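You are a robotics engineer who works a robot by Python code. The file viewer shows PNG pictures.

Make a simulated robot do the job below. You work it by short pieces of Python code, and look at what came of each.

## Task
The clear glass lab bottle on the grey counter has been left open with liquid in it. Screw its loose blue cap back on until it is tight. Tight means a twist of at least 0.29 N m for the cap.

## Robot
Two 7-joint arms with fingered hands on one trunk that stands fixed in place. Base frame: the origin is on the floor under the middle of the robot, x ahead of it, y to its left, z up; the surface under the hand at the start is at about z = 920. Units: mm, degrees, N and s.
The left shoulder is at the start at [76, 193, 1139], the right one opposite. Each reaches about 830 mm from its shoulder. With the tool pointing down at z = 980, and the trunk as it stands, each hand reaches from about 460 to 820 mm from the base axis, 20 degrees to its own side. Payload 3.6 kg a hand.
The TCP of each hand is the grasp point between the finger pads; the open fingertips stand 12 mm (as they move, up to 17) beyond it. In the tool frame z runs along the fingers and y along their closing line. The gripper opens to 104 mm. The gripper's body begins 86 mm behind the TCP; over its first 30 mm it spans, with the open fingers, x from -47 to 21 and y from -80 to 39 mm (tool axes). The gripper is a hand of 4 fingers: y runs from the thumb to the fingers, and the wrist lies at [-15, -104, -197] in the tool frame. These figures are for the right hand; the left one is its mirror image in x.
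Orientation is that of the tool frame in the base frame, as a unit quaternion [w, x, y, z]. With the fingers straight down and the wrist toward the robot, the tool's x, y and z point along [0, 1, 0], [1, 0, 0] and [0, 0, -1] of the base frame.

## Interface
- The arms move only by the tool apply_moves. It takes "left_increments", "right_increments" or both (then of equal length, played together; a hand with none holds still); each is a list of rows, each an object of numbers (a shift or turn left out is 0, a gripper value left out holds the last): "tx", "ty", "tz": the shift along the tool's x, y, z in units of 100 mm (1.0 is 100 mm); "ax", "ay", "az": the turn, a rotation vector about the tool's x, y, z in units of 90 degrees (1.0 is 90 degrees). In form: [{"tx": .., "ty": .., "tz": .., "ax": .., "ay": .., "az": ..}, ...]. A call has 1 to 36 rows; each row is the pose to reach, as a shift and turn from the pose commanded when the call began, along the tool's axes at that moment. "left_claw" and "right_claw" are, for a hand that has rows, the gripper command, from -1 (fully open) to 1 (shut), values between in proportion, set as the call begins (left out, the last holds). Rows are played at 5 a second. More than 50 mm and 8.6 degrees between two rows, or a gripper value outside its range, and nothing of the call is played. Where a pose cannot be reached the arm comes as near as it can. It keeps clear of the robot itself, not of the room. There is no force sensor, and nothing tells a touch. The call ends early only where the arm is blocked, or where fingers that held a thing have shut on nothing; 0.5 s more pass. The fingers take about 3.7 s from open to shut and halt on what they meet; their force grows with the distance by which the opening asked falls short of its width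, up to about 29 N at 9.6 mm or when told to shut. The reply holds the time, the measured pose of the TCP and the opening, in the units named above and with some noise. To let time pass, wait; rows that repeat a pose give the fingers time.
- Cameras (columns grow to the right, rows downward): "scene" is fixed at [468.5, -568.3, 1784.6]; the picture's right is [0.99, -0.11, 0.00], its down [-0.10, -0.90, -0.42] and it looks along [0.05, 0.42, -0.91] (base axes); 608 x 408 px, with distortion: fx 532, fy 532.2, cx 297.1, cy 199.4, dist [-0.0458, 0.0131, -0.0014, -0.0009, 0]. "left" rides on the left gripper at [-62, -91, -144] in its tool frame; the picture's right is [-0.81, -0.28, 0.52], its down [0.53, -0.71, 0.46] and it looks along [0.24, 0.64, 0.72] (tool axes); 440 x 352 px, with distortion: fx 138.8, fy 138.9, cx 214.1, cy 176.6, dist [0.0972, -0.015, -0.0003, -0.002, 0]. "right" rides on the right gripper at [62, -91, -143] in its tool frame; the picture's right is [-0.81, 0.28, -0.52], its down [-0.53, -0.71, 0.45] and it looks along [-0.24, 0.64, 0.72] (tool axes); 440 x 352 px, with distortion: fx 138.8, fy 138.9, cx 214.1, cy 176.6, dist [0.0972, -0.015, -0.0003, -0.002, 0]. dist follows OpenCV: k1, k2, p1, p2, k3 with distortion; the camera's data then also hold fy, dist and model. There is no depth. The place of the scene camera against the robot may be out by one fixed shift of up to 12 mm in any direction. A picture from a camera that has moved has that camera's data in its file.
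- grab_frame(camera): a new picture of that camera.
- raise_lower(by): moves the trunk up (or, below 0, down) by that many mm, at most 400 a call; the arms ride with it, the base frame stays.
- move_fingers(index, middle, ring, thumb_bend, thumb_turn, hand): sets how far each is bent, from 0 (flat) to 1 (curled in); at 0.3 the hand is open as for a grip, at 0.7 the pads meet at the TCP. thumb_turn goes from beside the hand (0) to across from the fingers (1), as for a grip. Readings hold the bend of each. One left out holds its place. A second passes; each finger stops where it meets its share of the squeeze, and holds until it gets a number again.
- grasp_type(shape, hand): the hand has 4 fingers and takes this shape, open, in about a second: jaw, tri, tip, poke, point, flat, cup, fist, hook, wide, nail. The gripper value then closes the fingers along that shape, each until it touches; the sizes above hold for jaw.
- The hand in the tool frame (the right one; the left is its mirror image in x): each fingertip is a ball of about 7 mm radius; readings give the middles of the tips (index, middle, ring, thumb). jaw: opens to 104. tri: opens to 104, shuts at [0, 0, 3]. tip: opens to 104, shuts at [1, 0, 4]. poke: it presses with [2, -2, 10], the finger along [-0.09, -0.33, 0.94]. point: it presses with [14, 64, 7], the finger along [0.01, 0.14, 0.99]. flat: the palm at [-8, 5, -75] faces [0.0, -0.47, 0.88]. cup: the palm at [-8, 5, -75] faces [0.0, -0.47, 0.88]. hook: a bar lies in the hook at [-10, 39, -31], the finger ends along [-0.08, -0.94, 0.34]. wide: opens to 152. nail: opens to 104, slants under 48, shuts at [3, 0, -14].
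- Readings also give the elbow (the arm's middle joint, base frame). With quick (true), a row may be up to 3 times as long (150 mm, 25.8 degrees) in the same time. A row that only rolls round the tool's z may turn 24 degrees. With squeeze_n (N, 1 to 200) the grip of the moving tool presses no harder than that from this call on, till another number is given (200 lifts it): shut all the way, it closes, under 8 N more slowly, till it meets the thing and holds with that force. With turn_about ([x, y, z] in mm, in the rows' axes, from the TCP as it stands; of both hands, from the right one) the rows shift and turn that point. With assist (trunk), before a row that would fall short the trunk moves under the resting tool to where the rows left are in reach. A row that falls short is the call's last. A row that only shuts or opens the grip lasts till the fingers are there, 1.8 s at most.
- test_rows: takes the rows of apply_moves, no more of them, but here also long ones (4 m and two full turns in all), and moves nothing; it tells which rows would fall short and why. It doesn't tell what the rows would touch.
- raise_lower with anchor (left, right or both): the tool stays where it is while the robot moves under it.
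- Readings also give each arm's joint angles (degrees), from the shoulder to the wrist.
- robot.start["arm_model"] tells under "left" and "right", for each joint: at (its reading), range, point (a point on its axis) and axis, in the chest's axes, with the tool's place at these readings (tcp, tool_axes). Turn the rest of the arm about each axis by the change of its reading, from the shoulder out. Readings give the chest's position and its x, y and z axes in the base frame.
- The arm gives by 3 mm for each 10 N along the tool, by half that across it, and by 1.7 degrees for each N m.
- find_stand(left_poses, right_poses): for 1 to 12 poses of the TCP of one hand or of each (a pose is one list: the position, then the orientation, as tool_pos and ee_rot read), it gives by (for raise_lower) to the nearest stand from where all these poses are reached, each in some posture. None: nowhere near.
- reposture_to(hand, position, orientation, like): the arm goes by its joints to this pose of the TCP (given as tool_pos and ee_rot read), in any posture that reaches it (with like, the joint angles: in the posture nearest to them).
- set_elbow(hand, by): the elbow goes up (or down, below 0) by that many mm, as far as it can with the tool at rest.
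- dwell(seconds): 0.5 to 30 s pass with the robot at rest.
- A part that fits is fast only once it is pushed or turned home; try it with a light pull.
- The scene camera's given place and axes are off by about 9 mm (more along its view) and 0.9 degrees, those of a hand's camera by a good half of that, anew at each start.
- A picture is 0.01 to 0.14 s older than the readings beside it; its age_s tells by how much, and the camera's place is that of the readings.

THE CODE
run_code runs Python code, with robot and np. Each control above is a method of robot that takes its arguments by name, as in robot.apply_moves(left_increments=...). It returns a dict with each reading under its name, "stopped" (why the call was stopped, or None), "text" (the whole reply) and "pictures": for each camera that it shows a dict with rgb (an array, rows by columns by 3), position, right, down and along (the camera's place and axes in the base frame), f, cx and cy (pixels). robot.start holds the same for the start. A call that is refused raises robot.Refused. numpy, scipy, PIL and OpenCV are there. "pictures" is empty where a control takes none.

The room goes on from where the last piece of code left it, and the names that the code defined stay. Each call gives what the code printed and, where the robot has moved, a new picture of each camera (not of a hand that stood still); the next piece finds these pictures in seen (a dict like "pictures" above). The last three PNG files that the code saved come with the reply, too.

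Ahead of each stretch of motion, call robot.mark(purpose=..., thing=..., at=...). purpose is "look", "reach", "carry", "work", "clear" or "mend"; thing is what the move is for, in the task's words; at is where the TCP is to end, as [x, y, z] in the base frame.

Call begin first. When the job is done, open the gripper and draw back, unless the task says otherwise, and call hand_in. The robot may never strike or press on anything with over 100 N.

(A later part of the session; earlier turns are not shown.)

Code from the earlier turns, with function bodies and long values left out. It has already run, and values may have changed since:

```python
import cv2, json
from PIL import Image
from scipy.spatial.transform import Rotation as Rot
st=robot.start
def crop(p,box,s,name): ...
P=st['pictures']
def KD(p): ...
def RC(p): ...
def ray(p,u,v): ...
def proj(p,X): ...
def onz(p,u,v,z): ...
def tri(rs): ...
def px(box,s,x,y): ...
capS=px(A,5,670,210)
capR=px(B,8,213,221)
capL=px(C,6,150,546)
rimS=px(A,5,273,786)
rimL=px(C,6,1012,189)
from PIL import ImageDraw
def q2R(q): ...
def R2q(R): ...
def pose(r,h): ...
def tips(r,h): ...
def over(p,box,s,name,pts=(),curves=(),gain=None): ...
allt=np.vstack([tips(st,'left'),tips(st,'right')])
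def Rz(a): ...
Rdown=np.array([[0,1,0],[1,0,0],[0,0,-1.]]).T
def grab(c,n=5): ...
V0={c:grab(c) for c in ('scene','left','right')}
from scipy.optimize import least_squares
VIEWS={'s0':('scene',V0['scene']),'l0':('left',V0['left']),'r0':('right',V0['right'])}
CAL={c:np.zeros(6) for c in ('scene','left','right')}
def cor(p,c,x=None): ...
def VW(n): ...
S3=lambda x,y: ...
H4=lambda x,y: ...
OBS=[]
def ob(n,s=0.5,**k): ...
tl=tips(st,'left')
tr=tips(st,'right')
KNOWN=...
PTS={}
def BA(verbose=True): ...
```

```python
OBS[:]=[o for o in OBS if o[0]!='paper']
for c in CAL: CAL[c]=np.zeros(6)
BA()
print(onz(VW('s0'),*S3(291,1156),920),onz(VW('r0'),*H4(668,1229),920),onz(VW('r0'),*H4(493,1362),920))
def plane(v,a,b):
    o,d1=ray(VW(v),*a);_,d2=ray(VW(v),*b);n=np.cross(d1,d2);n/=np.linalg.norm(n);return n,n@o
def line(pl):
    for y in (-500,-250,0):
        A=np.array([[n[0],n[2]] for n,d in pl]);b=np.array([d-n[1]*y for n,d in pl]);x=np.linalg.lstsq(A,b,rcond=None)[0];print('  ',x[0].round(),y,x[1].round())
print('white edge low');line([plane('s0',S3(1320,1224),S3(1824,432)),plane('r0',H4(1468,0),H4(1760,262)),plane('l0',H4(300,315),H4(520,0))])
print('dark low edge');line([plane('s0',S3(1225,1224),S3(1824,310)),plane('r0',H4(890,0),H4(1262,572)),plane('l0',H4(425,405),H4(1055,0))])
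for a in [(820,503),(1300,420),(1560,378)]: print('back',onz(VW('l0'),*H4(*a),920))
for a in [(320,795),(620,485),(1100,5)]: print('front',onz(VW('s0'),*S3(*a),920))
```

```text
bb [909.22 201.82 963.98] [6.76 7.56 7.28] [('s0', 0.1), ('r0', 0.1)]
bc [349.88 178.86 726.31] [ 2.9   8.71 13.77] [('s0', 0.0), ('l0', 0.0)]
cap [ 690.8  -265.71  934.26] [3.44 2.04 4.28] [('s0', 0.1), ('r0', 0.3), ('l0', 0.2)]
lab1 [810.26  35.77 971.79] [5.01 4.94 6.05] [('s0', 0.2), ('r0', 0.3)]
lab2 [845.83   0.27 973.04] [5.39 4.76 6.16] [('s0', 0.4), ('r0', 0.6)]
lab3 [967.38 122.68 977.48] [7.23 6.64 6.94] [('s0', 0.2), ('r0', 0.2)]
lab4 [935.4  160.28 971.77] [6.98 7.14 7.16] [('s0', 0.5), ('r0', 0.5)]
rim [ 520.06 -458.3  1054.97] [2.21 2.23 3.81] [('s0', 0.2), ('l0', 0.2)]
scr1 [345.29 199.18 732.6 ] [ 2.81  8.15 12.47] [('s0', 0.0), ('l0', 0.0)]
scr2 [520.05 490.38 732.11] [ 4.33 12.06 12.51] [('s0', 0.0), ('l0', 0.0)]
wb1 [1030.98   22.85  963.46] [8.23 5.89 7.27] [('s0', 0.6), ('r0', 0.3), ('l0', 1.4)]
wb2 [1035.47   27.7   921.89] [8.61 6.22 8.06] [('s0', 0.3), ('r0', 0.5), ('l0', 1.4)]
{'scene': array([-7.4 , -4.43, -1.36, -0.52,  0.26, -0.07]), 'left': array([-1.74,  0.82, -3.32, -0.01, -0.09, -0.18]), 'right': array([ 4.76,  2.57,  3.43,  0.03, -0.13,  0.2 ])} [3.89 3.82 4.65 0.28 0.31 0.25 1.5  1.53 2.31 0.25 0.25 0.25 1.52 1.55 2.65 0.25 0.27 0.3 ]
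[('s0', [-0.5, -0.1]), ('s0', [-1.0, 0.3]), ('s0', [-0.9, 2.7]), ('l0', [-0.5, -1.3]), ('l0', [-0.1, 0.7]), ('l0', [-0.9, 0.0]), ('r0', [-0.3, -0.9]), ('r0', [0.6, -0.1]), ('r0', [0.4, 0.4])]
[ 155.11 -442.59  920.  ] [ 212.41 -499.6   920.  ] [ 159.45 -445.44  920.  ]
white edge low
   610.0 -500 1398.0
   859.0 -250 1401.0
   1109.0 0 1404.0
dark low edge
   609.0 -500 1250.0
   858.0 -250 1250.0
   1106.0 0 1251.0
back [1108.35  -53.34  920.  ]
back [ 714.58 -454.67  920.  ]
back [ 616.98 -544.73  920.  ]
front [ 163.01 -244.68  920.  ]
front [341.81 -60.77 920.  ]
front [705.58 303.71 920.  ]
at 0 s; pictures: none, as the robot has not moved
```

```python
AM=st['arm_model']
CH_P=np.array(st['chest position']);CH_R=np.array(st['chest axes']).T
def fk(h,q,cp=None,cR=None):
    cp=CH_P if cp is None else cp; cR=CH_R if cR is None else cR
    m=AM[h];R=np.eye(3);t=np.zeros(3);pts=[]
    for i in range(7):
        a=np.array(m['axis'][i]);a=a/np.linalg.norm(a);p=np.array(m['point'][i])
        pts.append(cp+cR@(R@p+t))
        Ri=cv2.Rodrigues(a*np.radians(q[i]-m['at'][i]))[0]
        t=t+R@(p-Ri@p);R=R@Ri
    return cp+cR@(R@np.array(m['tcp'])+t),cR@R@np.array(m['tool_axes']).T,np.array(pts)
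def ik(h,p,R,q0,w=0.02,cp=None):
    rg=np.array(AM[h]['range']);lo,hi=rg[:,0]+2,rg[:,1]-2
    q0=np.clip(q0,lo+.01,hi-.01)
    def f(q):
        pp,RR,_=fk(h,q,cp);return np.concatenate([pp-p,200*cv2.Rodrigues(RR@R.T)[0].ravel(),w*(q-q0)])
    s=least_squares(f,q0,bounds=(lo,hi),max_nfev=40);return s.x,np.linalg.norm(s.fun[:6])
def rows_to(p0,R0,poses):
    out=[]
    for p,R in poses:
        t=R0.T@(np.array(p)-p0)/100;a=Rot.from_matrix(R0.T@R).as_rotvec(degrees=True)/90
        out.append(dict(tx=float(t[0]),ty=float(t[1]),tz=float(t[2]),ax=float(a[0]),ay=float(a[1]),az=float(a[2])))
    return out
pR,RR=pose(st,'right');pL,RL=pose(st,'left')
for W in [(520,-250),(480,-250),(560,-220),(500,-180)]:
  for sgn in (1,-1):
    ps=[((520,-458,1100),Rz(0)@Rdown),((520,-458,1045),Rz(0)@Rdown),((W[0],W[1],1050),Rz(0)@Rdown)]+[((W[0],W[1],1050),Rz(sgn*a)@Rdown) for a in range(15,181,15)]
    r=robot.test_rows(right_increments=rows_to(pR,RR,ps));print(W,sgn,r['text'])
def circ(c,r,z,n=48): 
    a=np.linspace(0,2*np.pi,n,endpoint=False);return np.c_[c[0]+r*np.cos(a),c[1]+r*np.sin(a),np.full(n,z)]
Bt=PTS['rim'];Cp=PTS['cap']
cv=[circ(Bt,18,1055),circ(Bt,35,921),circ(Bt,35,1010),circ(Cp,24,921),circ(Cp,24,946)]
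over(VW('s0'),(280,200,460,408),5,'a.png',curves=cv)
over(VW('l0'),(350,60,440,160),10,'b.png',curves=cv,gain=1)
```

```text
(520, -250) 1 right hand would fall short: row 14, 15 (row 14: joint 2, 6 at its end (1 is at the shoulder); short by 1.0 mm and 14.0 degrees; another posture of the arm reaches the last pose; with assist the robot looks for a place from which the rows are in reach)
right fingertips at the last pose, as now bent (base frame): [[461.0, -256.0, 1047.0], [460.0, -239.0, 1046.0], [460.0, -222.0, 1050.0], [578.0, -250.0, 1048.0]]
(520, -250) -1 right hand would fall short: row 11, 12, 13, 14, 15 (row 11: joint 2, 6 at its end (1 is at the shoulder); short by 2.0 mm and 16.0 degrees; another posture of the arm reaches the last pose; with assist the robot looks for a place from which the rows are in reach)
right fingertips at the last pose, as now bent (base frame): [[461.0, -256.0, 1047.0], [460.0, -239.0, 1046.0], [460.0, -222.0, 1050.0], [578.0, -250.0, 1048.0]]
(480, -250) 1 every row is in reach
right fingertips at the last pose, as now bent (base frame): [[421.0, -256.0, 1047.0], [420.0, -239.0, 1046.0], [420.0, -222.0, 1050.0], [538.0, -250.0, 1048.0]]
(480, -250) -1 right hand would fall short: row 12, 13, 14, 15 (row 12: joint 2, 6 at its end (1 is at the shoulder); short by 2.0 mm and 12.0 degrees; another posture of the arm reaches the last pose; with assist the robot looks for a place from which the rows are in reach)
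right fingertips at the last pose, as now bent (base frame): [[421.0, -256.0, 1047.0], [420.0, -239.0, 1046.0], [420.0, -222.0, 1050.0], [538.0, -250.0, 1048.0]]
(560, -220) 1 right hand would fall short: row 12, 13, 14, 15 (row 12: joint 2 at its end (1 is at the shoulder); short by 1.0 mm and 13.0 degrees; no clear posture reaches the last pose from here; it does with the tool turned by [0.0, -15.0, 0.0] degrees about the base axes; with assist the robot looks for a place from which the rows are in reach)
right fingertips at the last pose, as now bent (base frame): [[501.0, -226.0, 1047.0], [500.0, -209.0, 1046.0], [500.0, -192.0, 1050.0], [618.0, -220.0, 1048.0]]
(560, -220) -1 right hand would fall short: row 9, 10, 11, 12, 13, 14, 15 (row 9: joint 2, 6 at its end (1 is at the shoulder); short by 1.0 mm and 11.0 degrees; no clear posture reaches the last pose from here; it does with the tool turned by [0.0, -15.0, 0.0] degrees about the base axes; with assist the robot looks for a place from which the rows are in reach)
right fingertips at the last pose, as now bent (base frame): [[501.0, -226.0, 1047.0], [500.0, -209.0, 1046.0], [500.0, -192.0, 1050.0], [618.0, -220.0, 1048.0]]
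(500, -180) 1 right hand would fall short: row 14, 15 (row 14: joint 2, 6 at its end (1 is at the shoulder); short by 2.0 mm and 8.0 degrees; another posture of the arm reaches the last pose; with assist the robot looks for a place from which the rows are in reach)
right fingertips at the last pose, as now bent (base frame): [[441.0, -186.0, 1047.0], [440.0, -169.0, 1046.0], [440.0, -152.0, 1050.0], [558.0, -180.0, 1048.0]]
(500, -180) -1 right hand would fall short: row 7, 8, 9, 10, 11, 12, 13, 14, 15 (row 7: the arm would meet the other arm; short by 1.0 mm and 14.0 degrees; another posture of the arm reaches the last pose; with assist the robot looks for a place from which the rows are in reach)
right fingertips at the last pose, as now bent (base frame): [[441.0, -186.0, 1047.0], [440.0, -169.0, 1046.0], [440.0, -152.0, 1050.0], [558.0, -180.0, 1048.0]]
at 0 s; pictures: scene, a.png, b.png
```

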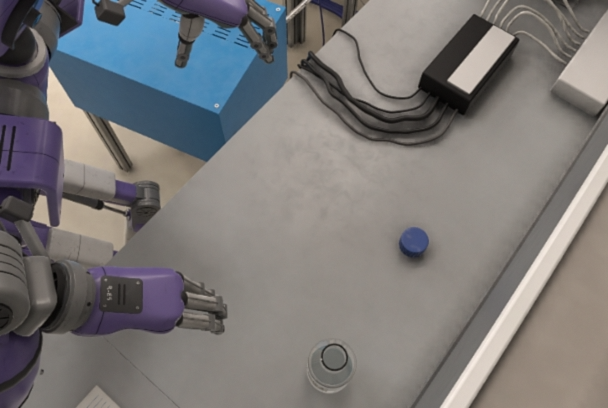

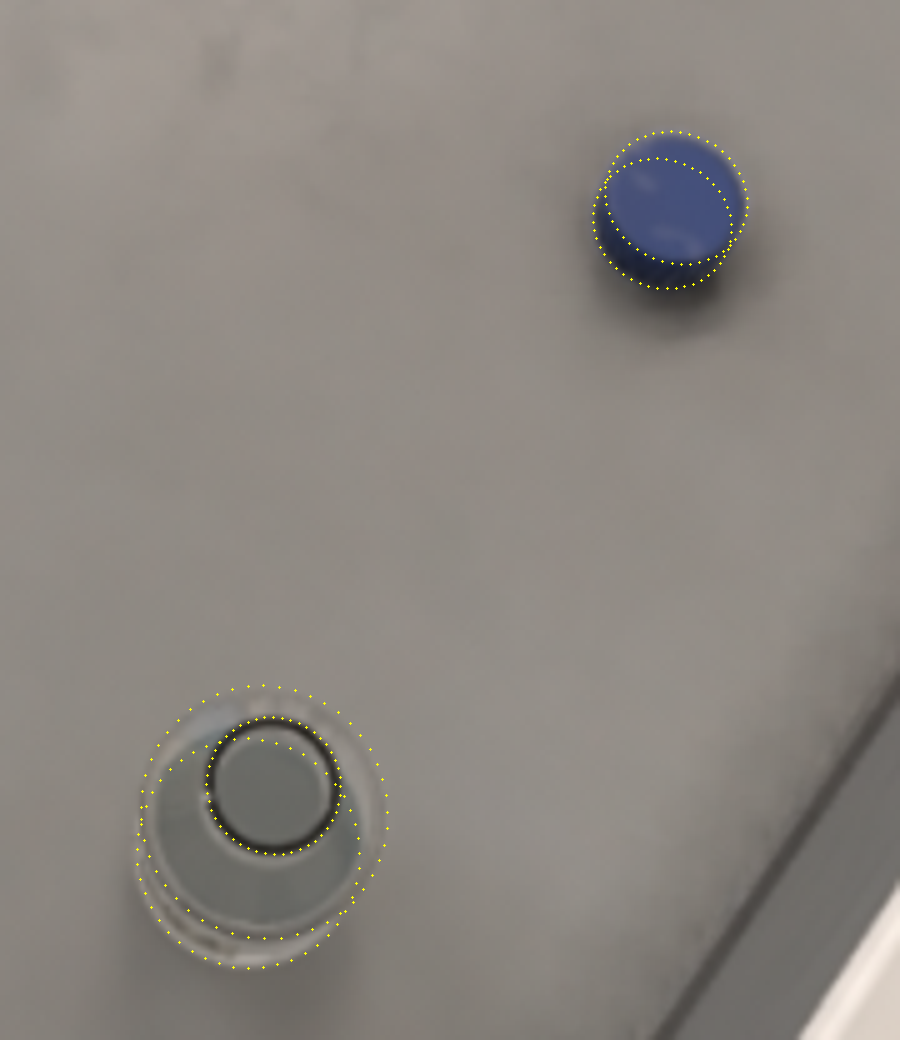

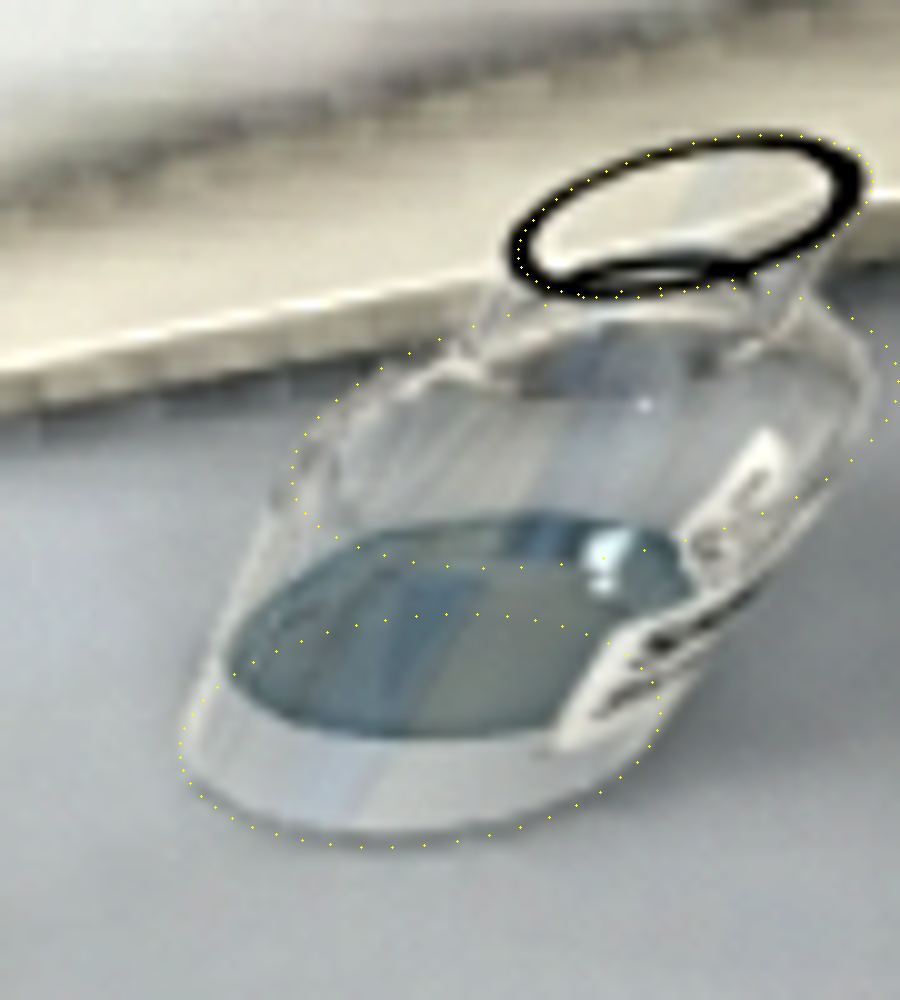

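```python
def Rside(az,pitch):
    R0=np.array([[0,0,-1],[0,1,0],[1,0,0.]]).T
    return Rz(az)@Rot.from_euler('y',pitch,degrees=True).as_matrix()@R0
for W in [(480,-250),(470,-280),(450,-300)]:
  for az in (-60,-75,-90,-105):
    for pit in (20,):
        R=Rside(az,pit);g=np.array([W[0],W[1],975.])
        ps=[(g-R[:,2]*110+[0,0,20],R),(g,R)]
        r=robot.test_rows(left_increments=rows_to(pL,RL,ps))
        q,e=ik('left',g,R,np.array(st['left_joint angles']))
        print(W,az,pit,r['text'].split('\n')[0][:200],q.round(),round(e,1),fk('left',q)[2][[3,5]].round().tolist())
```

```text
(480, -250) -60 20 every row is in reach [ 99.  -4. -94. 105.  -5. -89. 164.] 0.0 [[362.0, 144.0, 1025.0], [294.0, -137.0, 1028.0]]
(480, -250) -75 20 every row is in reach [ 89.   5. -83. 108.  -6. -67. 147.] 0.0 [[345.0, 192.0, 982.0], [330.0, -93.0, 1028.0]]
(480, -250) -90 20 every row is in reach [ 76.   7. -66. 106.  10. -49. 114.] 0.0 [[308.0, 204.0, 930.0], [376.0, -60.0, 1028.0]]
(480, -250) -105 20 every row is in reach [ 79.   9. -62.  98.  42. -37.  86.] 0.0 [[320.0, 216.0, 946.0], [428.0, -39.0, 1028.0]]
(470, -280) -60 20 every row is in reach [ 95.  -9. -92. 100.  -8. -89. 161.] 0.1 [[349.0, 114.0, 1011.0], [284.0, -167.0, 1028.0]]
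(470, -280) -75 20 every row is in reach [ 92.  -0. -87. 104.  -6. -69. 151.] 0.0 [[351.0, 163.0, 995.0], [320.0, -123.0, 1028.0]]
(470, -280) -90 20 every row is in reach [ 78.   3. -69. 103.   7. -50. 119.] 0.0 [[314.0, 181.0, 938.0], [366.0, -90.0, 1028.0]]
(470, -280) -105 20 every row is in reach [ 80.   4. -64.  96.  37. -37.  89.] 0.0 [[320.0, 190.0, 945.0], [418.0, -69.0, 1028.0]]
(450, -300) -60 20 every row is in reach [ 96. -14. -94.  98.  -8. -91. 163.] 0.0 [[343.0, 91.0, 1015.0], [264.0, -187.0, 1028.0]]
(450, -300) -75 20 every row is in reach [ 95.  -4. -91. 103.  -6. -73. 155.] 0.0 [[354.0, 141.0, 1007.0], [300.0, -143.0, 1028.0]]
(450, -300) -90 20 every row is in reach [ 80.   0. -74. 103.   3. -52. 125.] 0.0 [[319.0, 166.0, 945.0], [346.0, -110.0, 1028.0]]
(450, -300) -105 20 every row is in reach [ 79.   1. -65.  96.  31. -39.  94.] 0.0 [[316.0, 174.0, 941.0], [398.0, -89.0, 1028.0]]
at 0 s; pictures: scene
```

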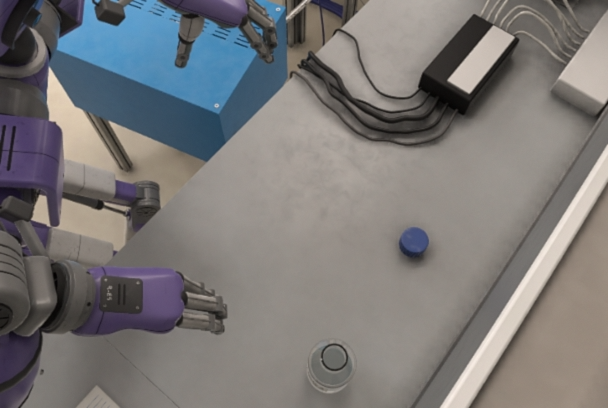

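```python
from scipy.interpolate import CubicSpline, PchipInterpolator
from scipy.spatial.transform import Slerp
CMD={'right':(pR.copy(),Rdown.copy()),'left':(pL.copy(),Rdown.copy())}
LOG=[];LAST=st
def claw(w): return float(np.clip(1-2*w/104,-1,1))
def path(h,wps,R1=None,n=12,rot_end=1.0,rot_start=0.0):
    p0,R0=CMD[h];R1=R0 if R1 is None else R1
    pts=np.array([p0]+[np.array(w,float) for w in wps])
    d=np.r_[0,np.cumsum(np.linalg.norm(np.diff(pts,axis=0),axis=1)+1e-6)];sp=PchipInterpolator(d/d[-1],pts)
    sl=Slerp([0,1],Rot.from_matrix([R0,R1]));out=[]
    for i in range(1,n+1):
        s=.5-.5*np.cos(np.pi*i/n)
        out.append((sp(s),sl(np.clip((s-rot_start)/(rot_end-rot_start),0,1)).as_matrix()))
    return out
def report(r,hs=('left','right')):
    for h in hs:
        p,R=pose(r,h)
        print(h,p,'dp',p-CMD[h][0],'drot',Rot.from_matrix(R@CMD[h][1].T).as_rotvec(degrees=True),'open',r[h+'_opening'],'\n   tips',r[h+'_fingertips'],'bend',r[h+'_bend'],'\n   q',r[h+'_joint angles'],'elbow',r[h+'_elbow'])
    print('stopped',r['stopped'],'clock',r['clock'],'chest',r['chest position'])
def go(right=None,left=None,rc=None,lc=None,quiet=False,**kw):
    global LAST
    a=dict(kw)
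    if right is not None: a['right_increments']=rows_to(*CMD['right'],right)
    if left is not None: a['left_increments']=rows_to(*CMD['left'],left)
    if rc is not None:a['right_claw']=rc
    if lc is not None:a['left_claw']=lc
    r=robot.apply_moves(**a);LAST=r;LOG.append(r)
    for h,ps in (('right',right),('left',left)):
        if ps is not None: CMD[h]=(np.array(ps[-1][0],float),ps[-1][1]) if not r['stopped'] else pose(r,h)
    if r['stopped']: print(r['text'])
    if not quiet: report(r,[h for h,ps in (('right',right),('left',left)) if ps is not None])
    return r
def test(right=None,left=None):
    a={}
    if right is not None: a['right_increments']=rows_to(*CMD['right'],right)
    if left is not None: a['left_increments']=rows_to(*CMD['left'],left)
    t=robot.test_rows(**a)['text'].split('\n')[0];print(t);return t.startswith('every')
ps=path('right',[(470,-446,1150),(520,-457,1092)],n=12)
if test(right=ps):
    robot.mark(purpose='reach',thing='glass lab bottle',at=[520,-457,1045])
    r=robot.grasp_type(shape='tri',hand='right');print(r['right_fingertips'])
    r=go(right=ps,rc=claw(68));print(r['text'])
```

```text
every row is in reach
[[7.7, 57.7, 3.6], [-9.3, 59.0, 3.9], [-25.2, -7.1, -49.6], [0.1, -58.9, 1.7]]
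right [ 520.4 -457.4 1092.5] dp [ 0.4 -0.4  0.5] drot [ 0.   -0.16  0.  ] open 69.2 
   tips [[8.6, 41.3, 4.5], [-8.7, 41.3, 4.9], [-25.4, -7.0, -54.9], [0.3, -41.3, 2.8]] bend [0.44, 0.44, 0.95, 0.43, 0.99] 
   q [-9.8, 101.4, 58.9, 90.2, 92.6, -71.6, 10.4] elbow [140.8, -494.4, 1195.9]
stopped None clock 3.8 chest [57.4, 0.4, 1149.6]
clock: 3.8
left_tool_pos: [411.9, -79.6, 1224.0]
left_ee_rot: [0.0, 0.706, 0.708, 0.0]
left_opening: 103.5
left_shape: jaw
left_bend: [0.3, 0.3, 0.3, 0.3, 0.97]
left_fingertips: [[-5.5, 58.5, 3.8], [10.8, 59.8, 4.0], [28.8, 60.7, 0.1], [0.6, -58.6, 1.7]]
left_joint angles: [148.7, 5.3, -64.5, 95.5, 83.1, -115.2, 86.8]
left_elbow: [344.8, 196.0, 1296.9]
right_tool_pos: [520.4, -457.4, 1092.5]
right_ee_rot: [0.001, 0.707, 0.707, 0.001]
right_opening: 69.2
right_shape: tri
right_bend: [0.44, 0.44, 0.95, 0.43, 0.99]
right_fingertips: [[8.6, 41.3, 4.5], [-8.7, 41.3, 4.9], [-25.4, -7.0, -54.9], [0.3, -41.3, 2.8]]
right_joint angles: [-9.8, 101.4, 58.9, 90.2, 92.6, -71.6, 10.4]
right_elbow: [140.8, -494.4, 1195.9]
right joints allow a turn about the tool's z of: [140.0, -80.0]
trunk travel left (down, up): [-373.0, 163.0]
chest position: [57.4, 0.4, 1149.6]
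chest axes: [[0.864, 0.0, -0.5035], [0.0, 1.0, 0.0], [0.5035, 0.0, 0.864]]
at 4 s; pictures: scene, right
```

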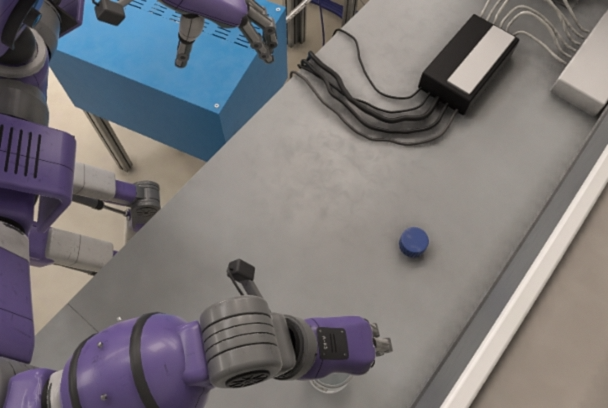

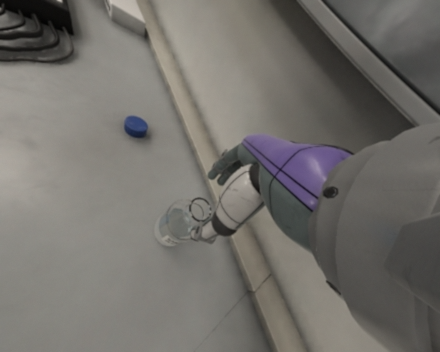

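```python
def snap(tag,cams=('scene','left','right'),n=4):
    for c in cams: VIEWS[c[0]+tag]=(c,grab(c,n))
snap('1')
cv=[circ(Bt,17.5,1055),circ(Bt,35,921),circ(Cp,23.5,921),circ(Cp,23.5,945)]
tr=tips(LAST,'right')
over(VW('r1'),(110,100,250,260),8,'a.png',tr,cv)
over(VW('l1'),(320,0,440,160),8,'b.png',tr,cv[:1])
over(VW('r1'),(0,0,200,80),8,'c.png',[PTS[k] for k in ('wb1','wb2','lab2','lab1')])
```

```text
at 4 s; pictures: a.png, b.png, c.png
```

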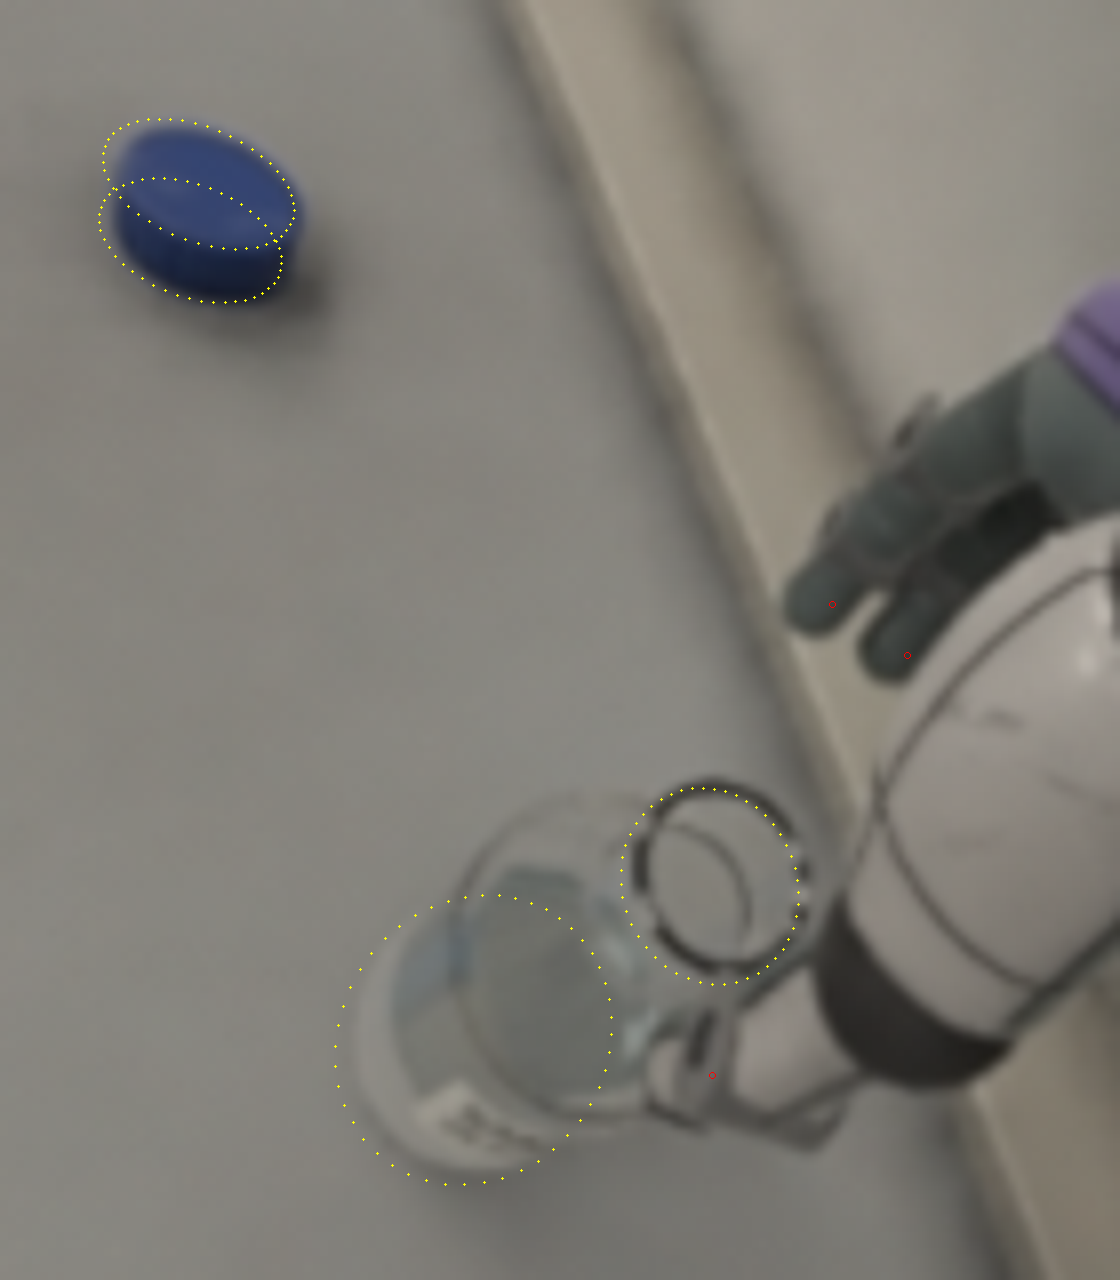

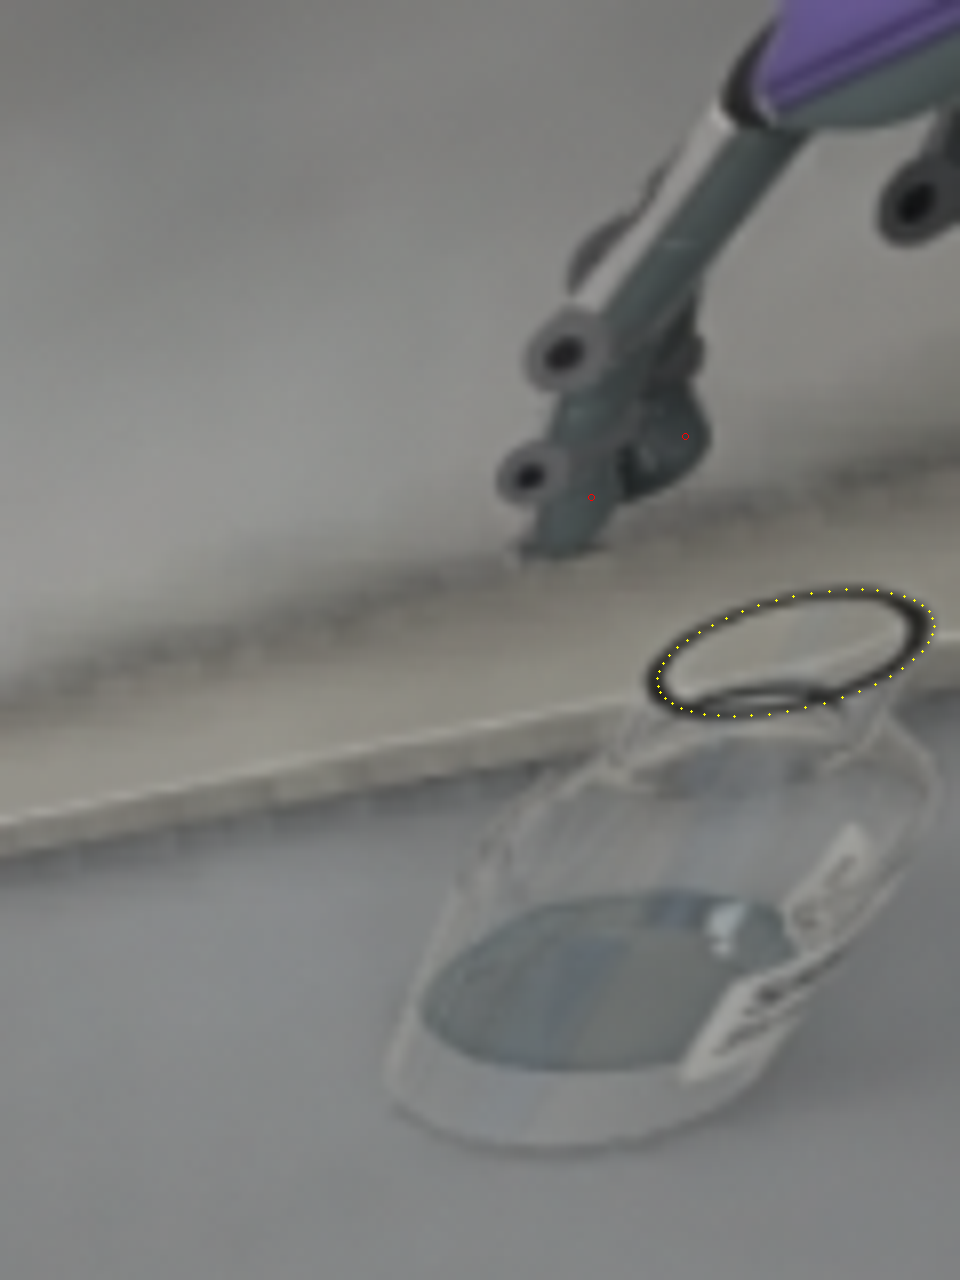

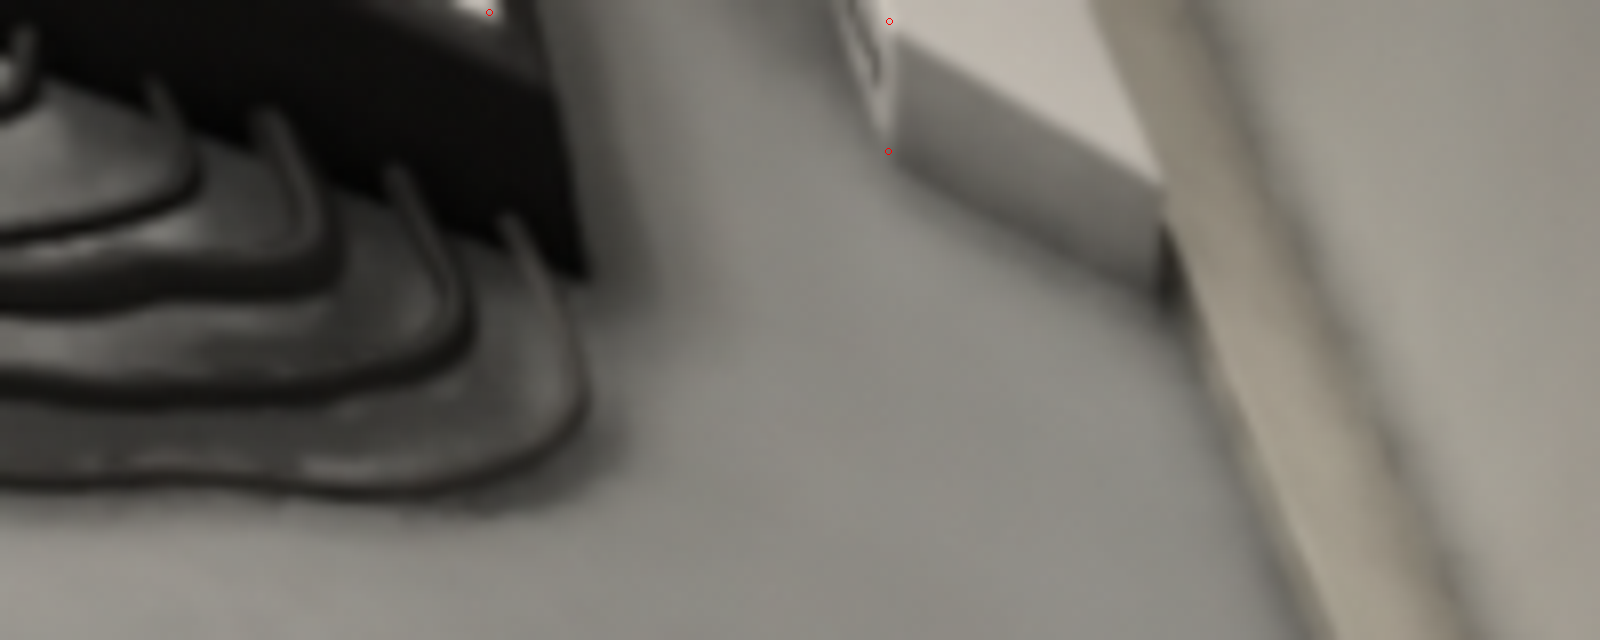

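```python
def obd(n,v,d,s=.4,X=None):
    X=PTS[n] if X is None else X
    OBS[:]=[o for o in OBS if not(o[0]==n and o[1]==v)]
    OBS.append((n,v,proj(VW(v),X)[0]+np.array(d),s))
obd('rim','r1',(11/8,-13/8),.3);obd('rim','l0',(-5/8,0),.4);obd('cap','r1',(11/8,5/8),.3,[Cp[0],Cp[1],933])
PTS['base']=np.array([Bt[0],Bt[1],921])
ob('lab2',1,r1=px((0,0),8,508,32));ob('wb1',1,r1=px((0,0),8,898,34));ob('wb2',1,r1=px((0,0),8,892,155))
ob('bb2',.7,r1=px((0,0),8,590,284),s0=S3(1393,346),r0=H4(547,280))
KNOWN+=[(tr[0],'r1',px((110,100),8,820,600),1.),(tr[1],'r1',px((110,100),8,895,648),1.),(tr[0],'l1',px((320,0),8,578,508),1.5)]
BA()
Bt=PTS['rim'];Cp=PTS['cap']
cv=[circ(Bt,17.3,Bt[2]),circ(Bt,34.5,921),circ(Bt,34.5,1003),circ(Bt,18.5,Bt[2]-23),circ(Cp,23.5,Cp[2]-12),circ(Cp,23.5,Cp[2]+12)]
over(VW('r1'),(110,100,250,260),8,'a.png',tr,cv)
over(VW('l1'),(320,0,440,160),8,'b.png',tr,cv[:4])
```

```text
bb [912.3  201.79 962.95] [4.13 5.1  5.32] [('s0', 0.1), ('r0', 0.1)]
bb2 [849.21 -12.87 919.12] [3.57 3.6  4.37] [('r1', 0.3), ('s0', 0.4), ('r0', 0.5)]
bc [350.04 180.34 720.08] [ 2.66  7.95 12.79] [('s0', 0.0), ('l0', 0.0)]
cap [ 693.95 -267.23  930.77] [2.2  1.27 2.68] [('s0', 0.2), ('r0', 0.4), ('l0', 0.3), ('r1', 0.2)]
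lab1 [813.37  35.87 970.36] [3.21 3.57 4.62] [('s0', 0.4), ('r0', 0.4)]
lab2 [850.14   0.69 970.13] [3.17 3.23 3.94] [('s0', 0.3), ('r0', 0.8), ('r1', 0.8)]
lab3 [971.19 122.7  976.1 ] [4.42 4.67 5.19] [('s0', 0.3), ('r0', 0.3)]
lab4 [938.82 160.28 970.58] [4.3  4.98 5.34] [('s0', 0.5), ('r0', 0.5)]
rim [ 522.03 -460.84 1054.71] [1.35 1.11 2.  ] [('s0', 0.5), ('r1', 0.1), ('l0', 0.1)]
scr1 [345.4  200.95 726.21] [ 2.57  7.23 11.32] [('s0', 0.0), ('l0', 0.0)]
scr2 [521.57 494.7  724.86] [ 3.61 10.65 11.3 ] [('s0', 0.0), ('l0', 0.0)]
wb1 [1036.84   23.01  960.19] [5.24 4.43 4.67] [('s0', 1.0), ('r0', 0.2), ('l0', 1.2), ('r1', 0.4)]
wb2 [1040.02   27.53  919.99] [5.51 4.63 5.21] [('s0', 0.2), ('r0', 0.6), ('l0', 1.4), ('r1', 0.1)]
{'scene': array([-6.22, -5.88, -6.44, -0.33,  0.23, -0.04]), 'left': array([-2.19,  0.66, -4.  , -0.05, -0.19, -0.06]), 'right': array([ 5.79,  2.41, -0.46,  0.3 , -0.19,  0.09])} [3.65 3.54 3.11 0.25 0.27 0.18 1.47 1.45 1.66 0.22 0.22 0.17 1.15 1.03 2.21 0.19 0.23 0.25]
[('s0', [-0.8, -0.1]), ('s0', [-1.8, 0.5]), ('s0', [-1.6, 0.9]), ('l0', [-0.6, -1.3]), ('l0', [-0.1, 0.9]), ('l0', [-0.8, 0.2]), ('r0', [-0.6, -3.7]), ('r0', [-0.3, -0.5]), ('r0', [-0.6, -0.1]), ('r1', [0.8, -0.0]), ('r1', [0.5, 0.3]), ('l1', [0.9, -0.1])]
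at 4 s; pictures: a.png, b.png
```

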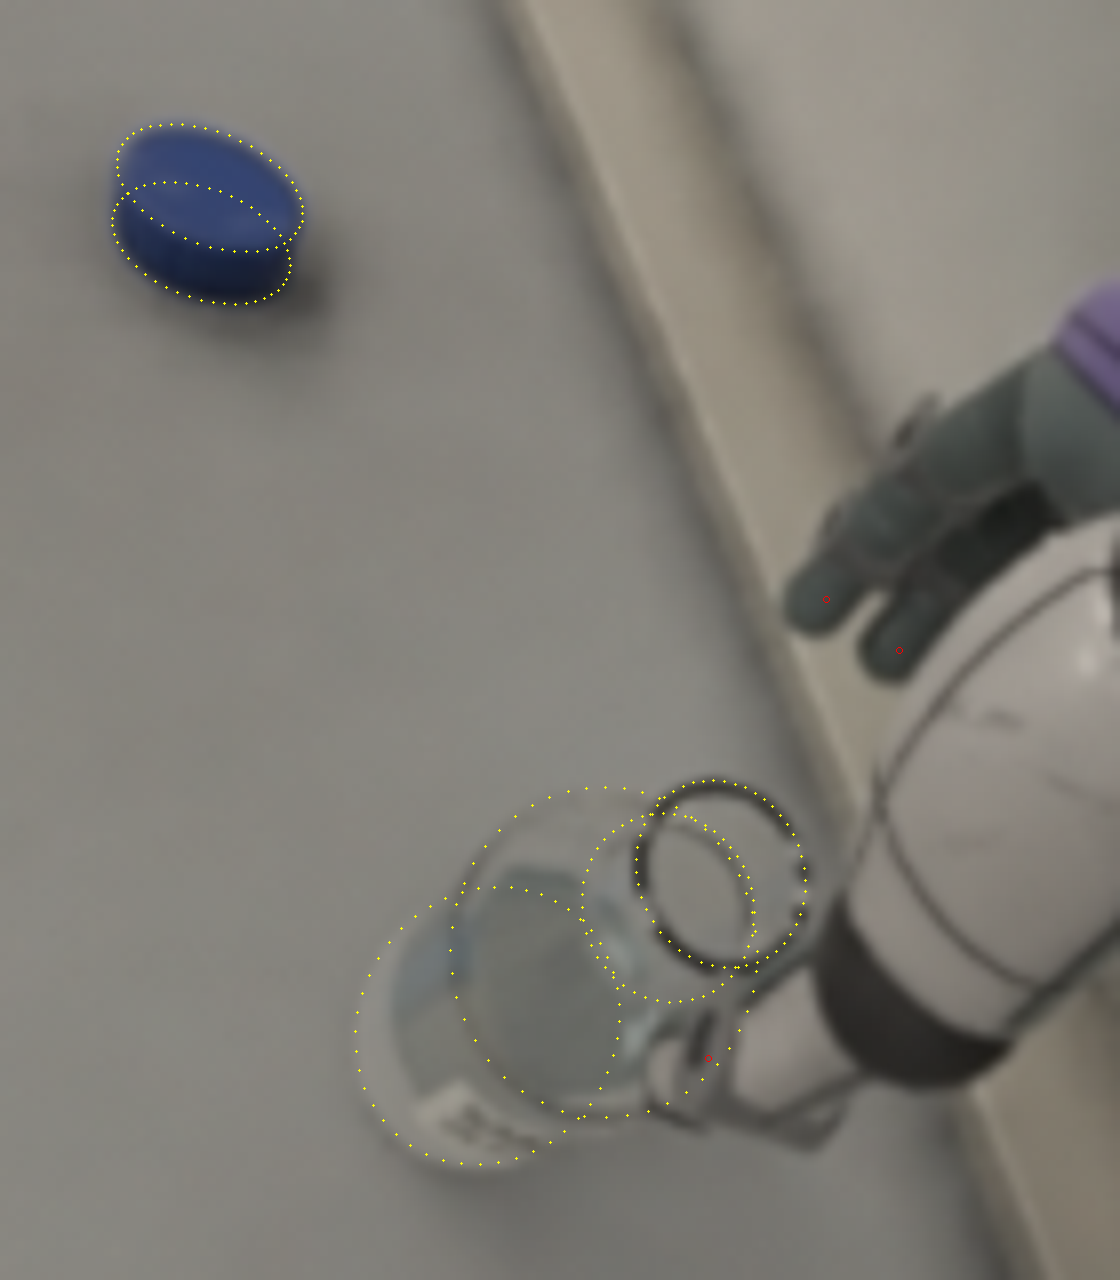

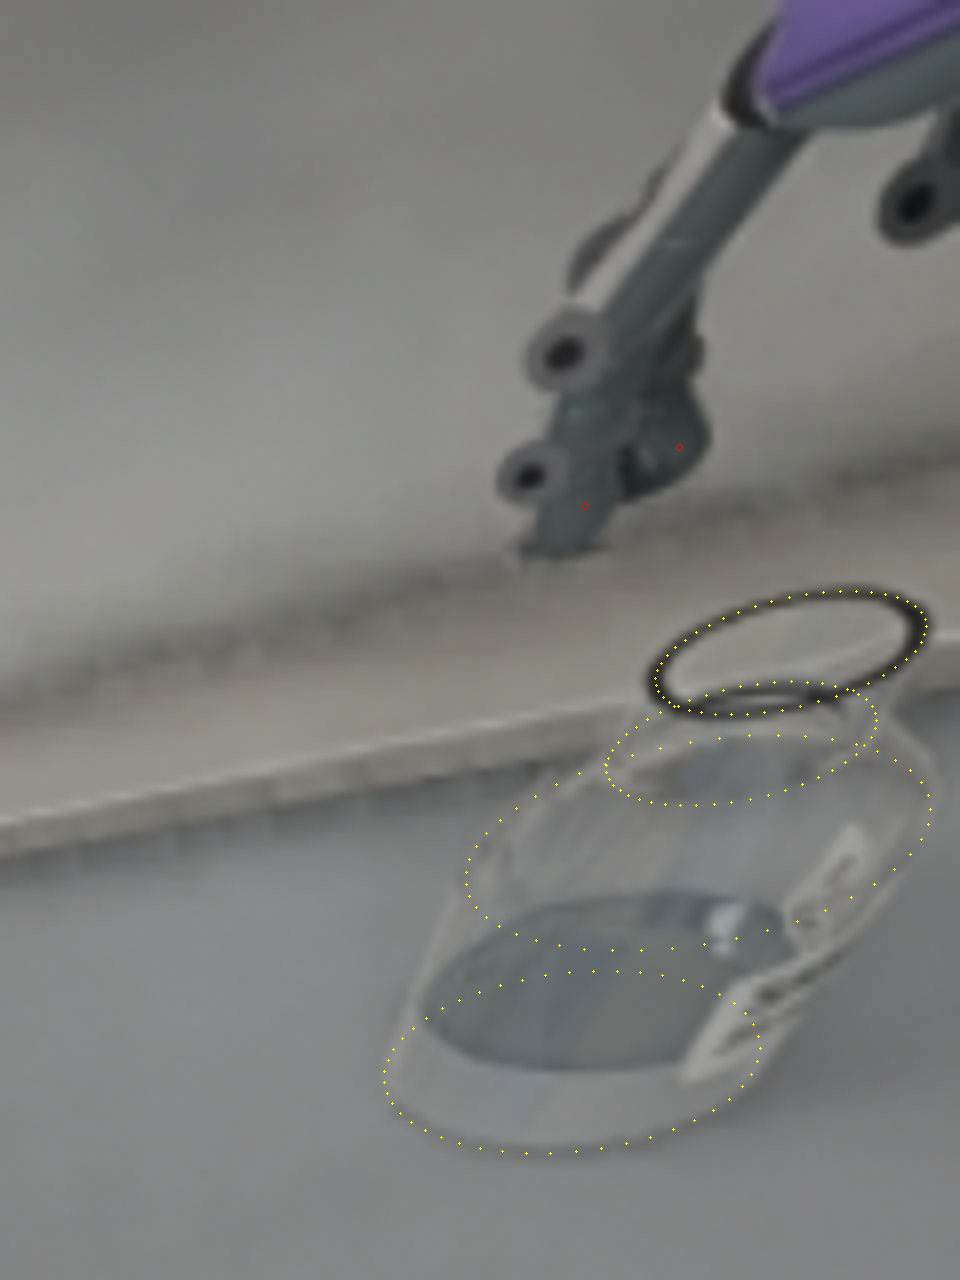

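```python
B0=Bt.copy()
robot.mark(purpose='reach',thing='glass lab bottle',at=[521.2,-460.7,1047.5])
go(right=path('right',[(521.2,-460.7,1047.5)],n=5))
r=go(right=[CMD['right']],rc=1,squeeze_n=16);print(r['text'][:200])
snap('2',('left','right'))
tr=tips(LAST,'right')
over(VW('r2'),(140,130,260,260),8,'a.png',tr,cv[:2])
over(VW('l2'),(320,30,440,160),8,'b.png',tr,cv[:2])
```

```text
right [ 521.  -460.3 1048.3] dp [-0.2  0.4  0.8] drot [-0.16 -0.16 -0.  ] open 69.2 
   tips [[8.6, 41.3, 4.5], [-8.7, 41.3, 4.9], [-25.4, -7.0, -54.9], [0.3, -41.3, 2.8]] bend [0.44, 0.44, 0.95, 0.43, 0.99] 
   q [-12.5, 98.5, 55.8, 93.2, 90.3, -65.8, 11.1] elbow [132.9, -494.5, 1177.5]
stopped None clock 5.2 chest [57.5, 0.4, 1149.6]
right [ 521.1 -460.2 1048.4] dp [-0.1  0.5  0.9] drot [ 0.   -0.16 -0.  ] open 27.3 
   tips [[9.5, 18.9, 4.0], [-7.9, 21.1, 4.4], [-24.5, -8.0, -61.9], [1.8, -25.8, 2.9]] bend [0.61, 0.6, 0.99, 0.57, 1.0] 
   q [-12.5, 98.5, 55.8, 93.2, 90.2, -65.8, 11.1] elbow [132.9, -494.5, 1177.5]
stopped None clock 7.5 chest [57.5, 0.5, 1149.6]
clock: 7.5
left_tool_pos: [412.0, -79.6, 1224.0]
left_ee_rot: [0.0, 0.706, 0.708, 0.0]
left_opening: 103.5
left_shape: jaw
left_bend: [0.3, 0.3, 0.3, 0.3, 0.97]
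left_fingertips: [[-5.5, 58.5, 3.8], [1
at 8 s; pictures: scene, right, a.png, b.png
```

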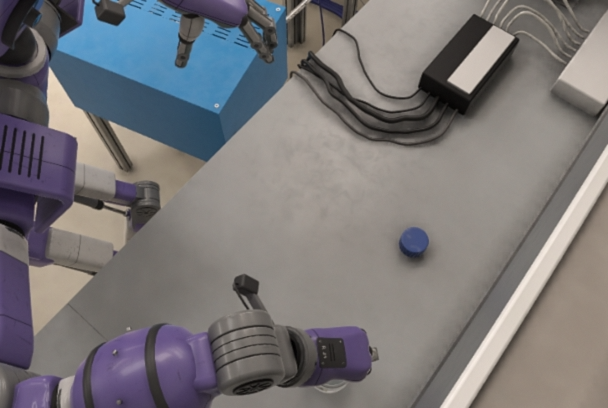

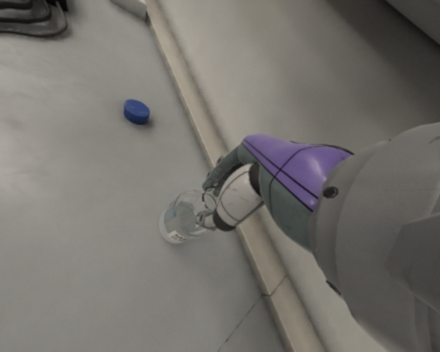

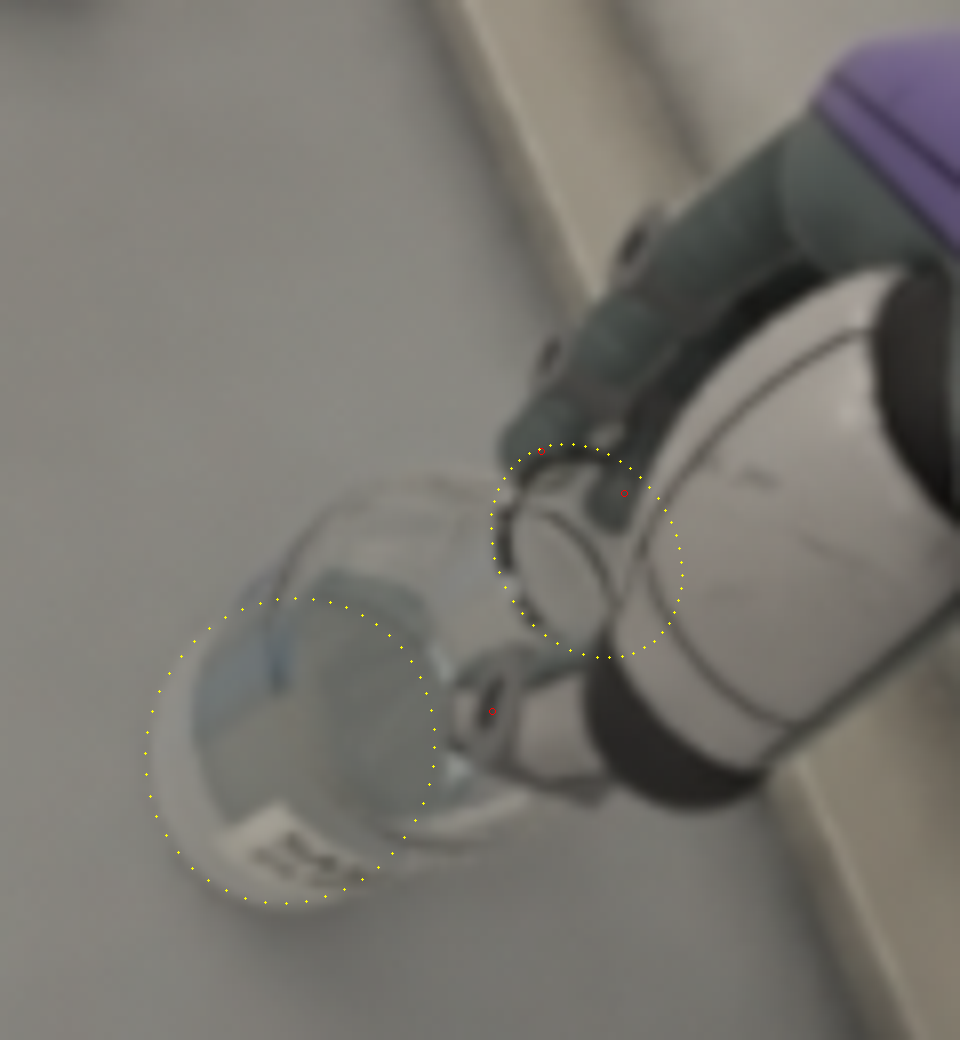

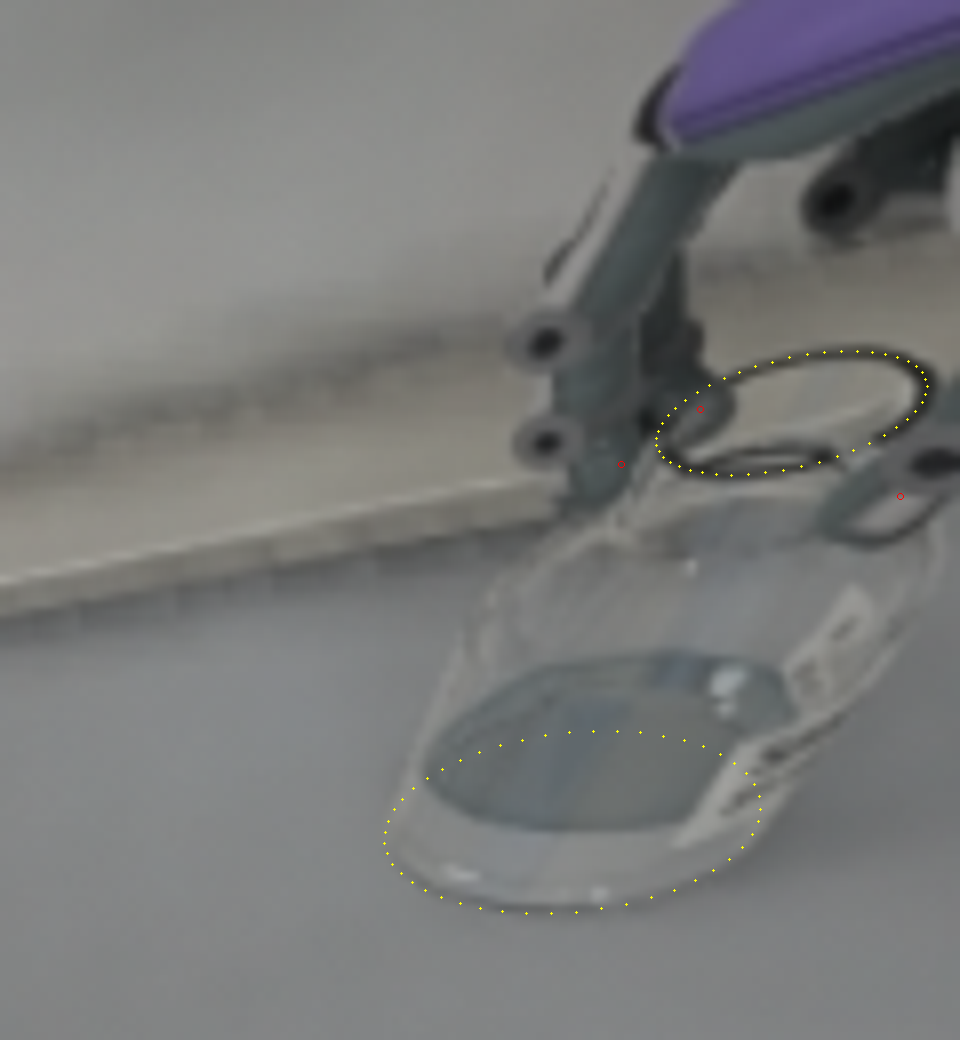

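```python
def tipcircle(r,h='right'):
    t=np.array(r[h+'_fingertips'])[[0,1,3],:2];A=np.c_[2*t,np.ones(3)];s=np.linalg.solve(A,(t**2).sum(1));return s[:2],np.sqrt(s[2]+s[:2]@s[:2])
print(tipcircle(LAST))
W=np.array([475,-275.])
ps=path('right',[(520,-456,1066),(512,-425,1076),(484,-310,1076),(476,-279,1066),(W[0],W[1],1047.3)],n=18)
for p,_ in ps: print(p)
if test(right=ps):
    robot.mark(purpose='carry',thing='glass lab bottle',at=[475,-275,1047.3])
    go(right=ps)
snap('3')
tr=tips(LAST,'right');print(tipcircle(LAST))
Bw=np.array([W[0]-1,W[1]-1,1054.7])
cv=[circ(Bw,17.3,Bw[2]),circ(Bw,34.5,921)]
over(VW('r3'),(140,130,260,260),8,'a.png',tr,cv[:2])
u,v=proj(VW('l3'),Bw-[0,0,50])[0].astype(int)
over(VW('l3'),(u-60,v-60,u+60,v+60),8,'b.png',tr,cv[:2])
```

```text
(array([-2.  , -2.13]), np.float64(23.970361922690376))
[ 521.19 -460.65 1049.55]
[ 521.   -459.93 1055.46]
[ 520.38 -457.5  1063.41]
[ 518.95 -451.95 1069.24]
[ 515.46 -438.5  1074.21]
[ 511.22 -421.92 1076.  ]
[ 507.03 -404.98 1076.  ]
[ 502.58 -386.61 1076.  ]
[ 498.   -367.49 1076.  ]
[ 493.41 -348.37 1076.  ]
[ 488.96 -330.   1076.  ]
[ 484.77 -313.06 1076.  ]
[ 480.49 -296.33 1074.21]
[ 476.98 -282.82 1069.24]
[ 475.67 -277.69 1063.38]
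[ 475.16 -275.64 1055.35]
[ 475.01 -275.04 1049.38]
[ 475.  -275.  1047.3]
every row is in reach
right [ 477.  -275.4 1048.2] dp [ 2.  -0.4  0.9] drot [ 0.   -0.16 -0.  ] open 27.2 
   tips [[8.9, 17.9, 4.6], [-9.7, 20.0, 4.4], [-25.4, -4.2, -64.6], [0.3, -25.1, 3.8]] bend [0.62, 0.6, 1.0, 0.57, 1.0] 
   q [-12.4, 105.8, 58.7, 125.3, 79.6, -71.0, 51.9] elbow [163.7, -485.7, 1208.7]
stopped None clock 11.4 chest [58.7, -0.7, 1150.3]
(array([-2.78, -2.12]), np.float64(23.181302970750114))
at 11 s; pictures: scene, right, a.png, b.png
```

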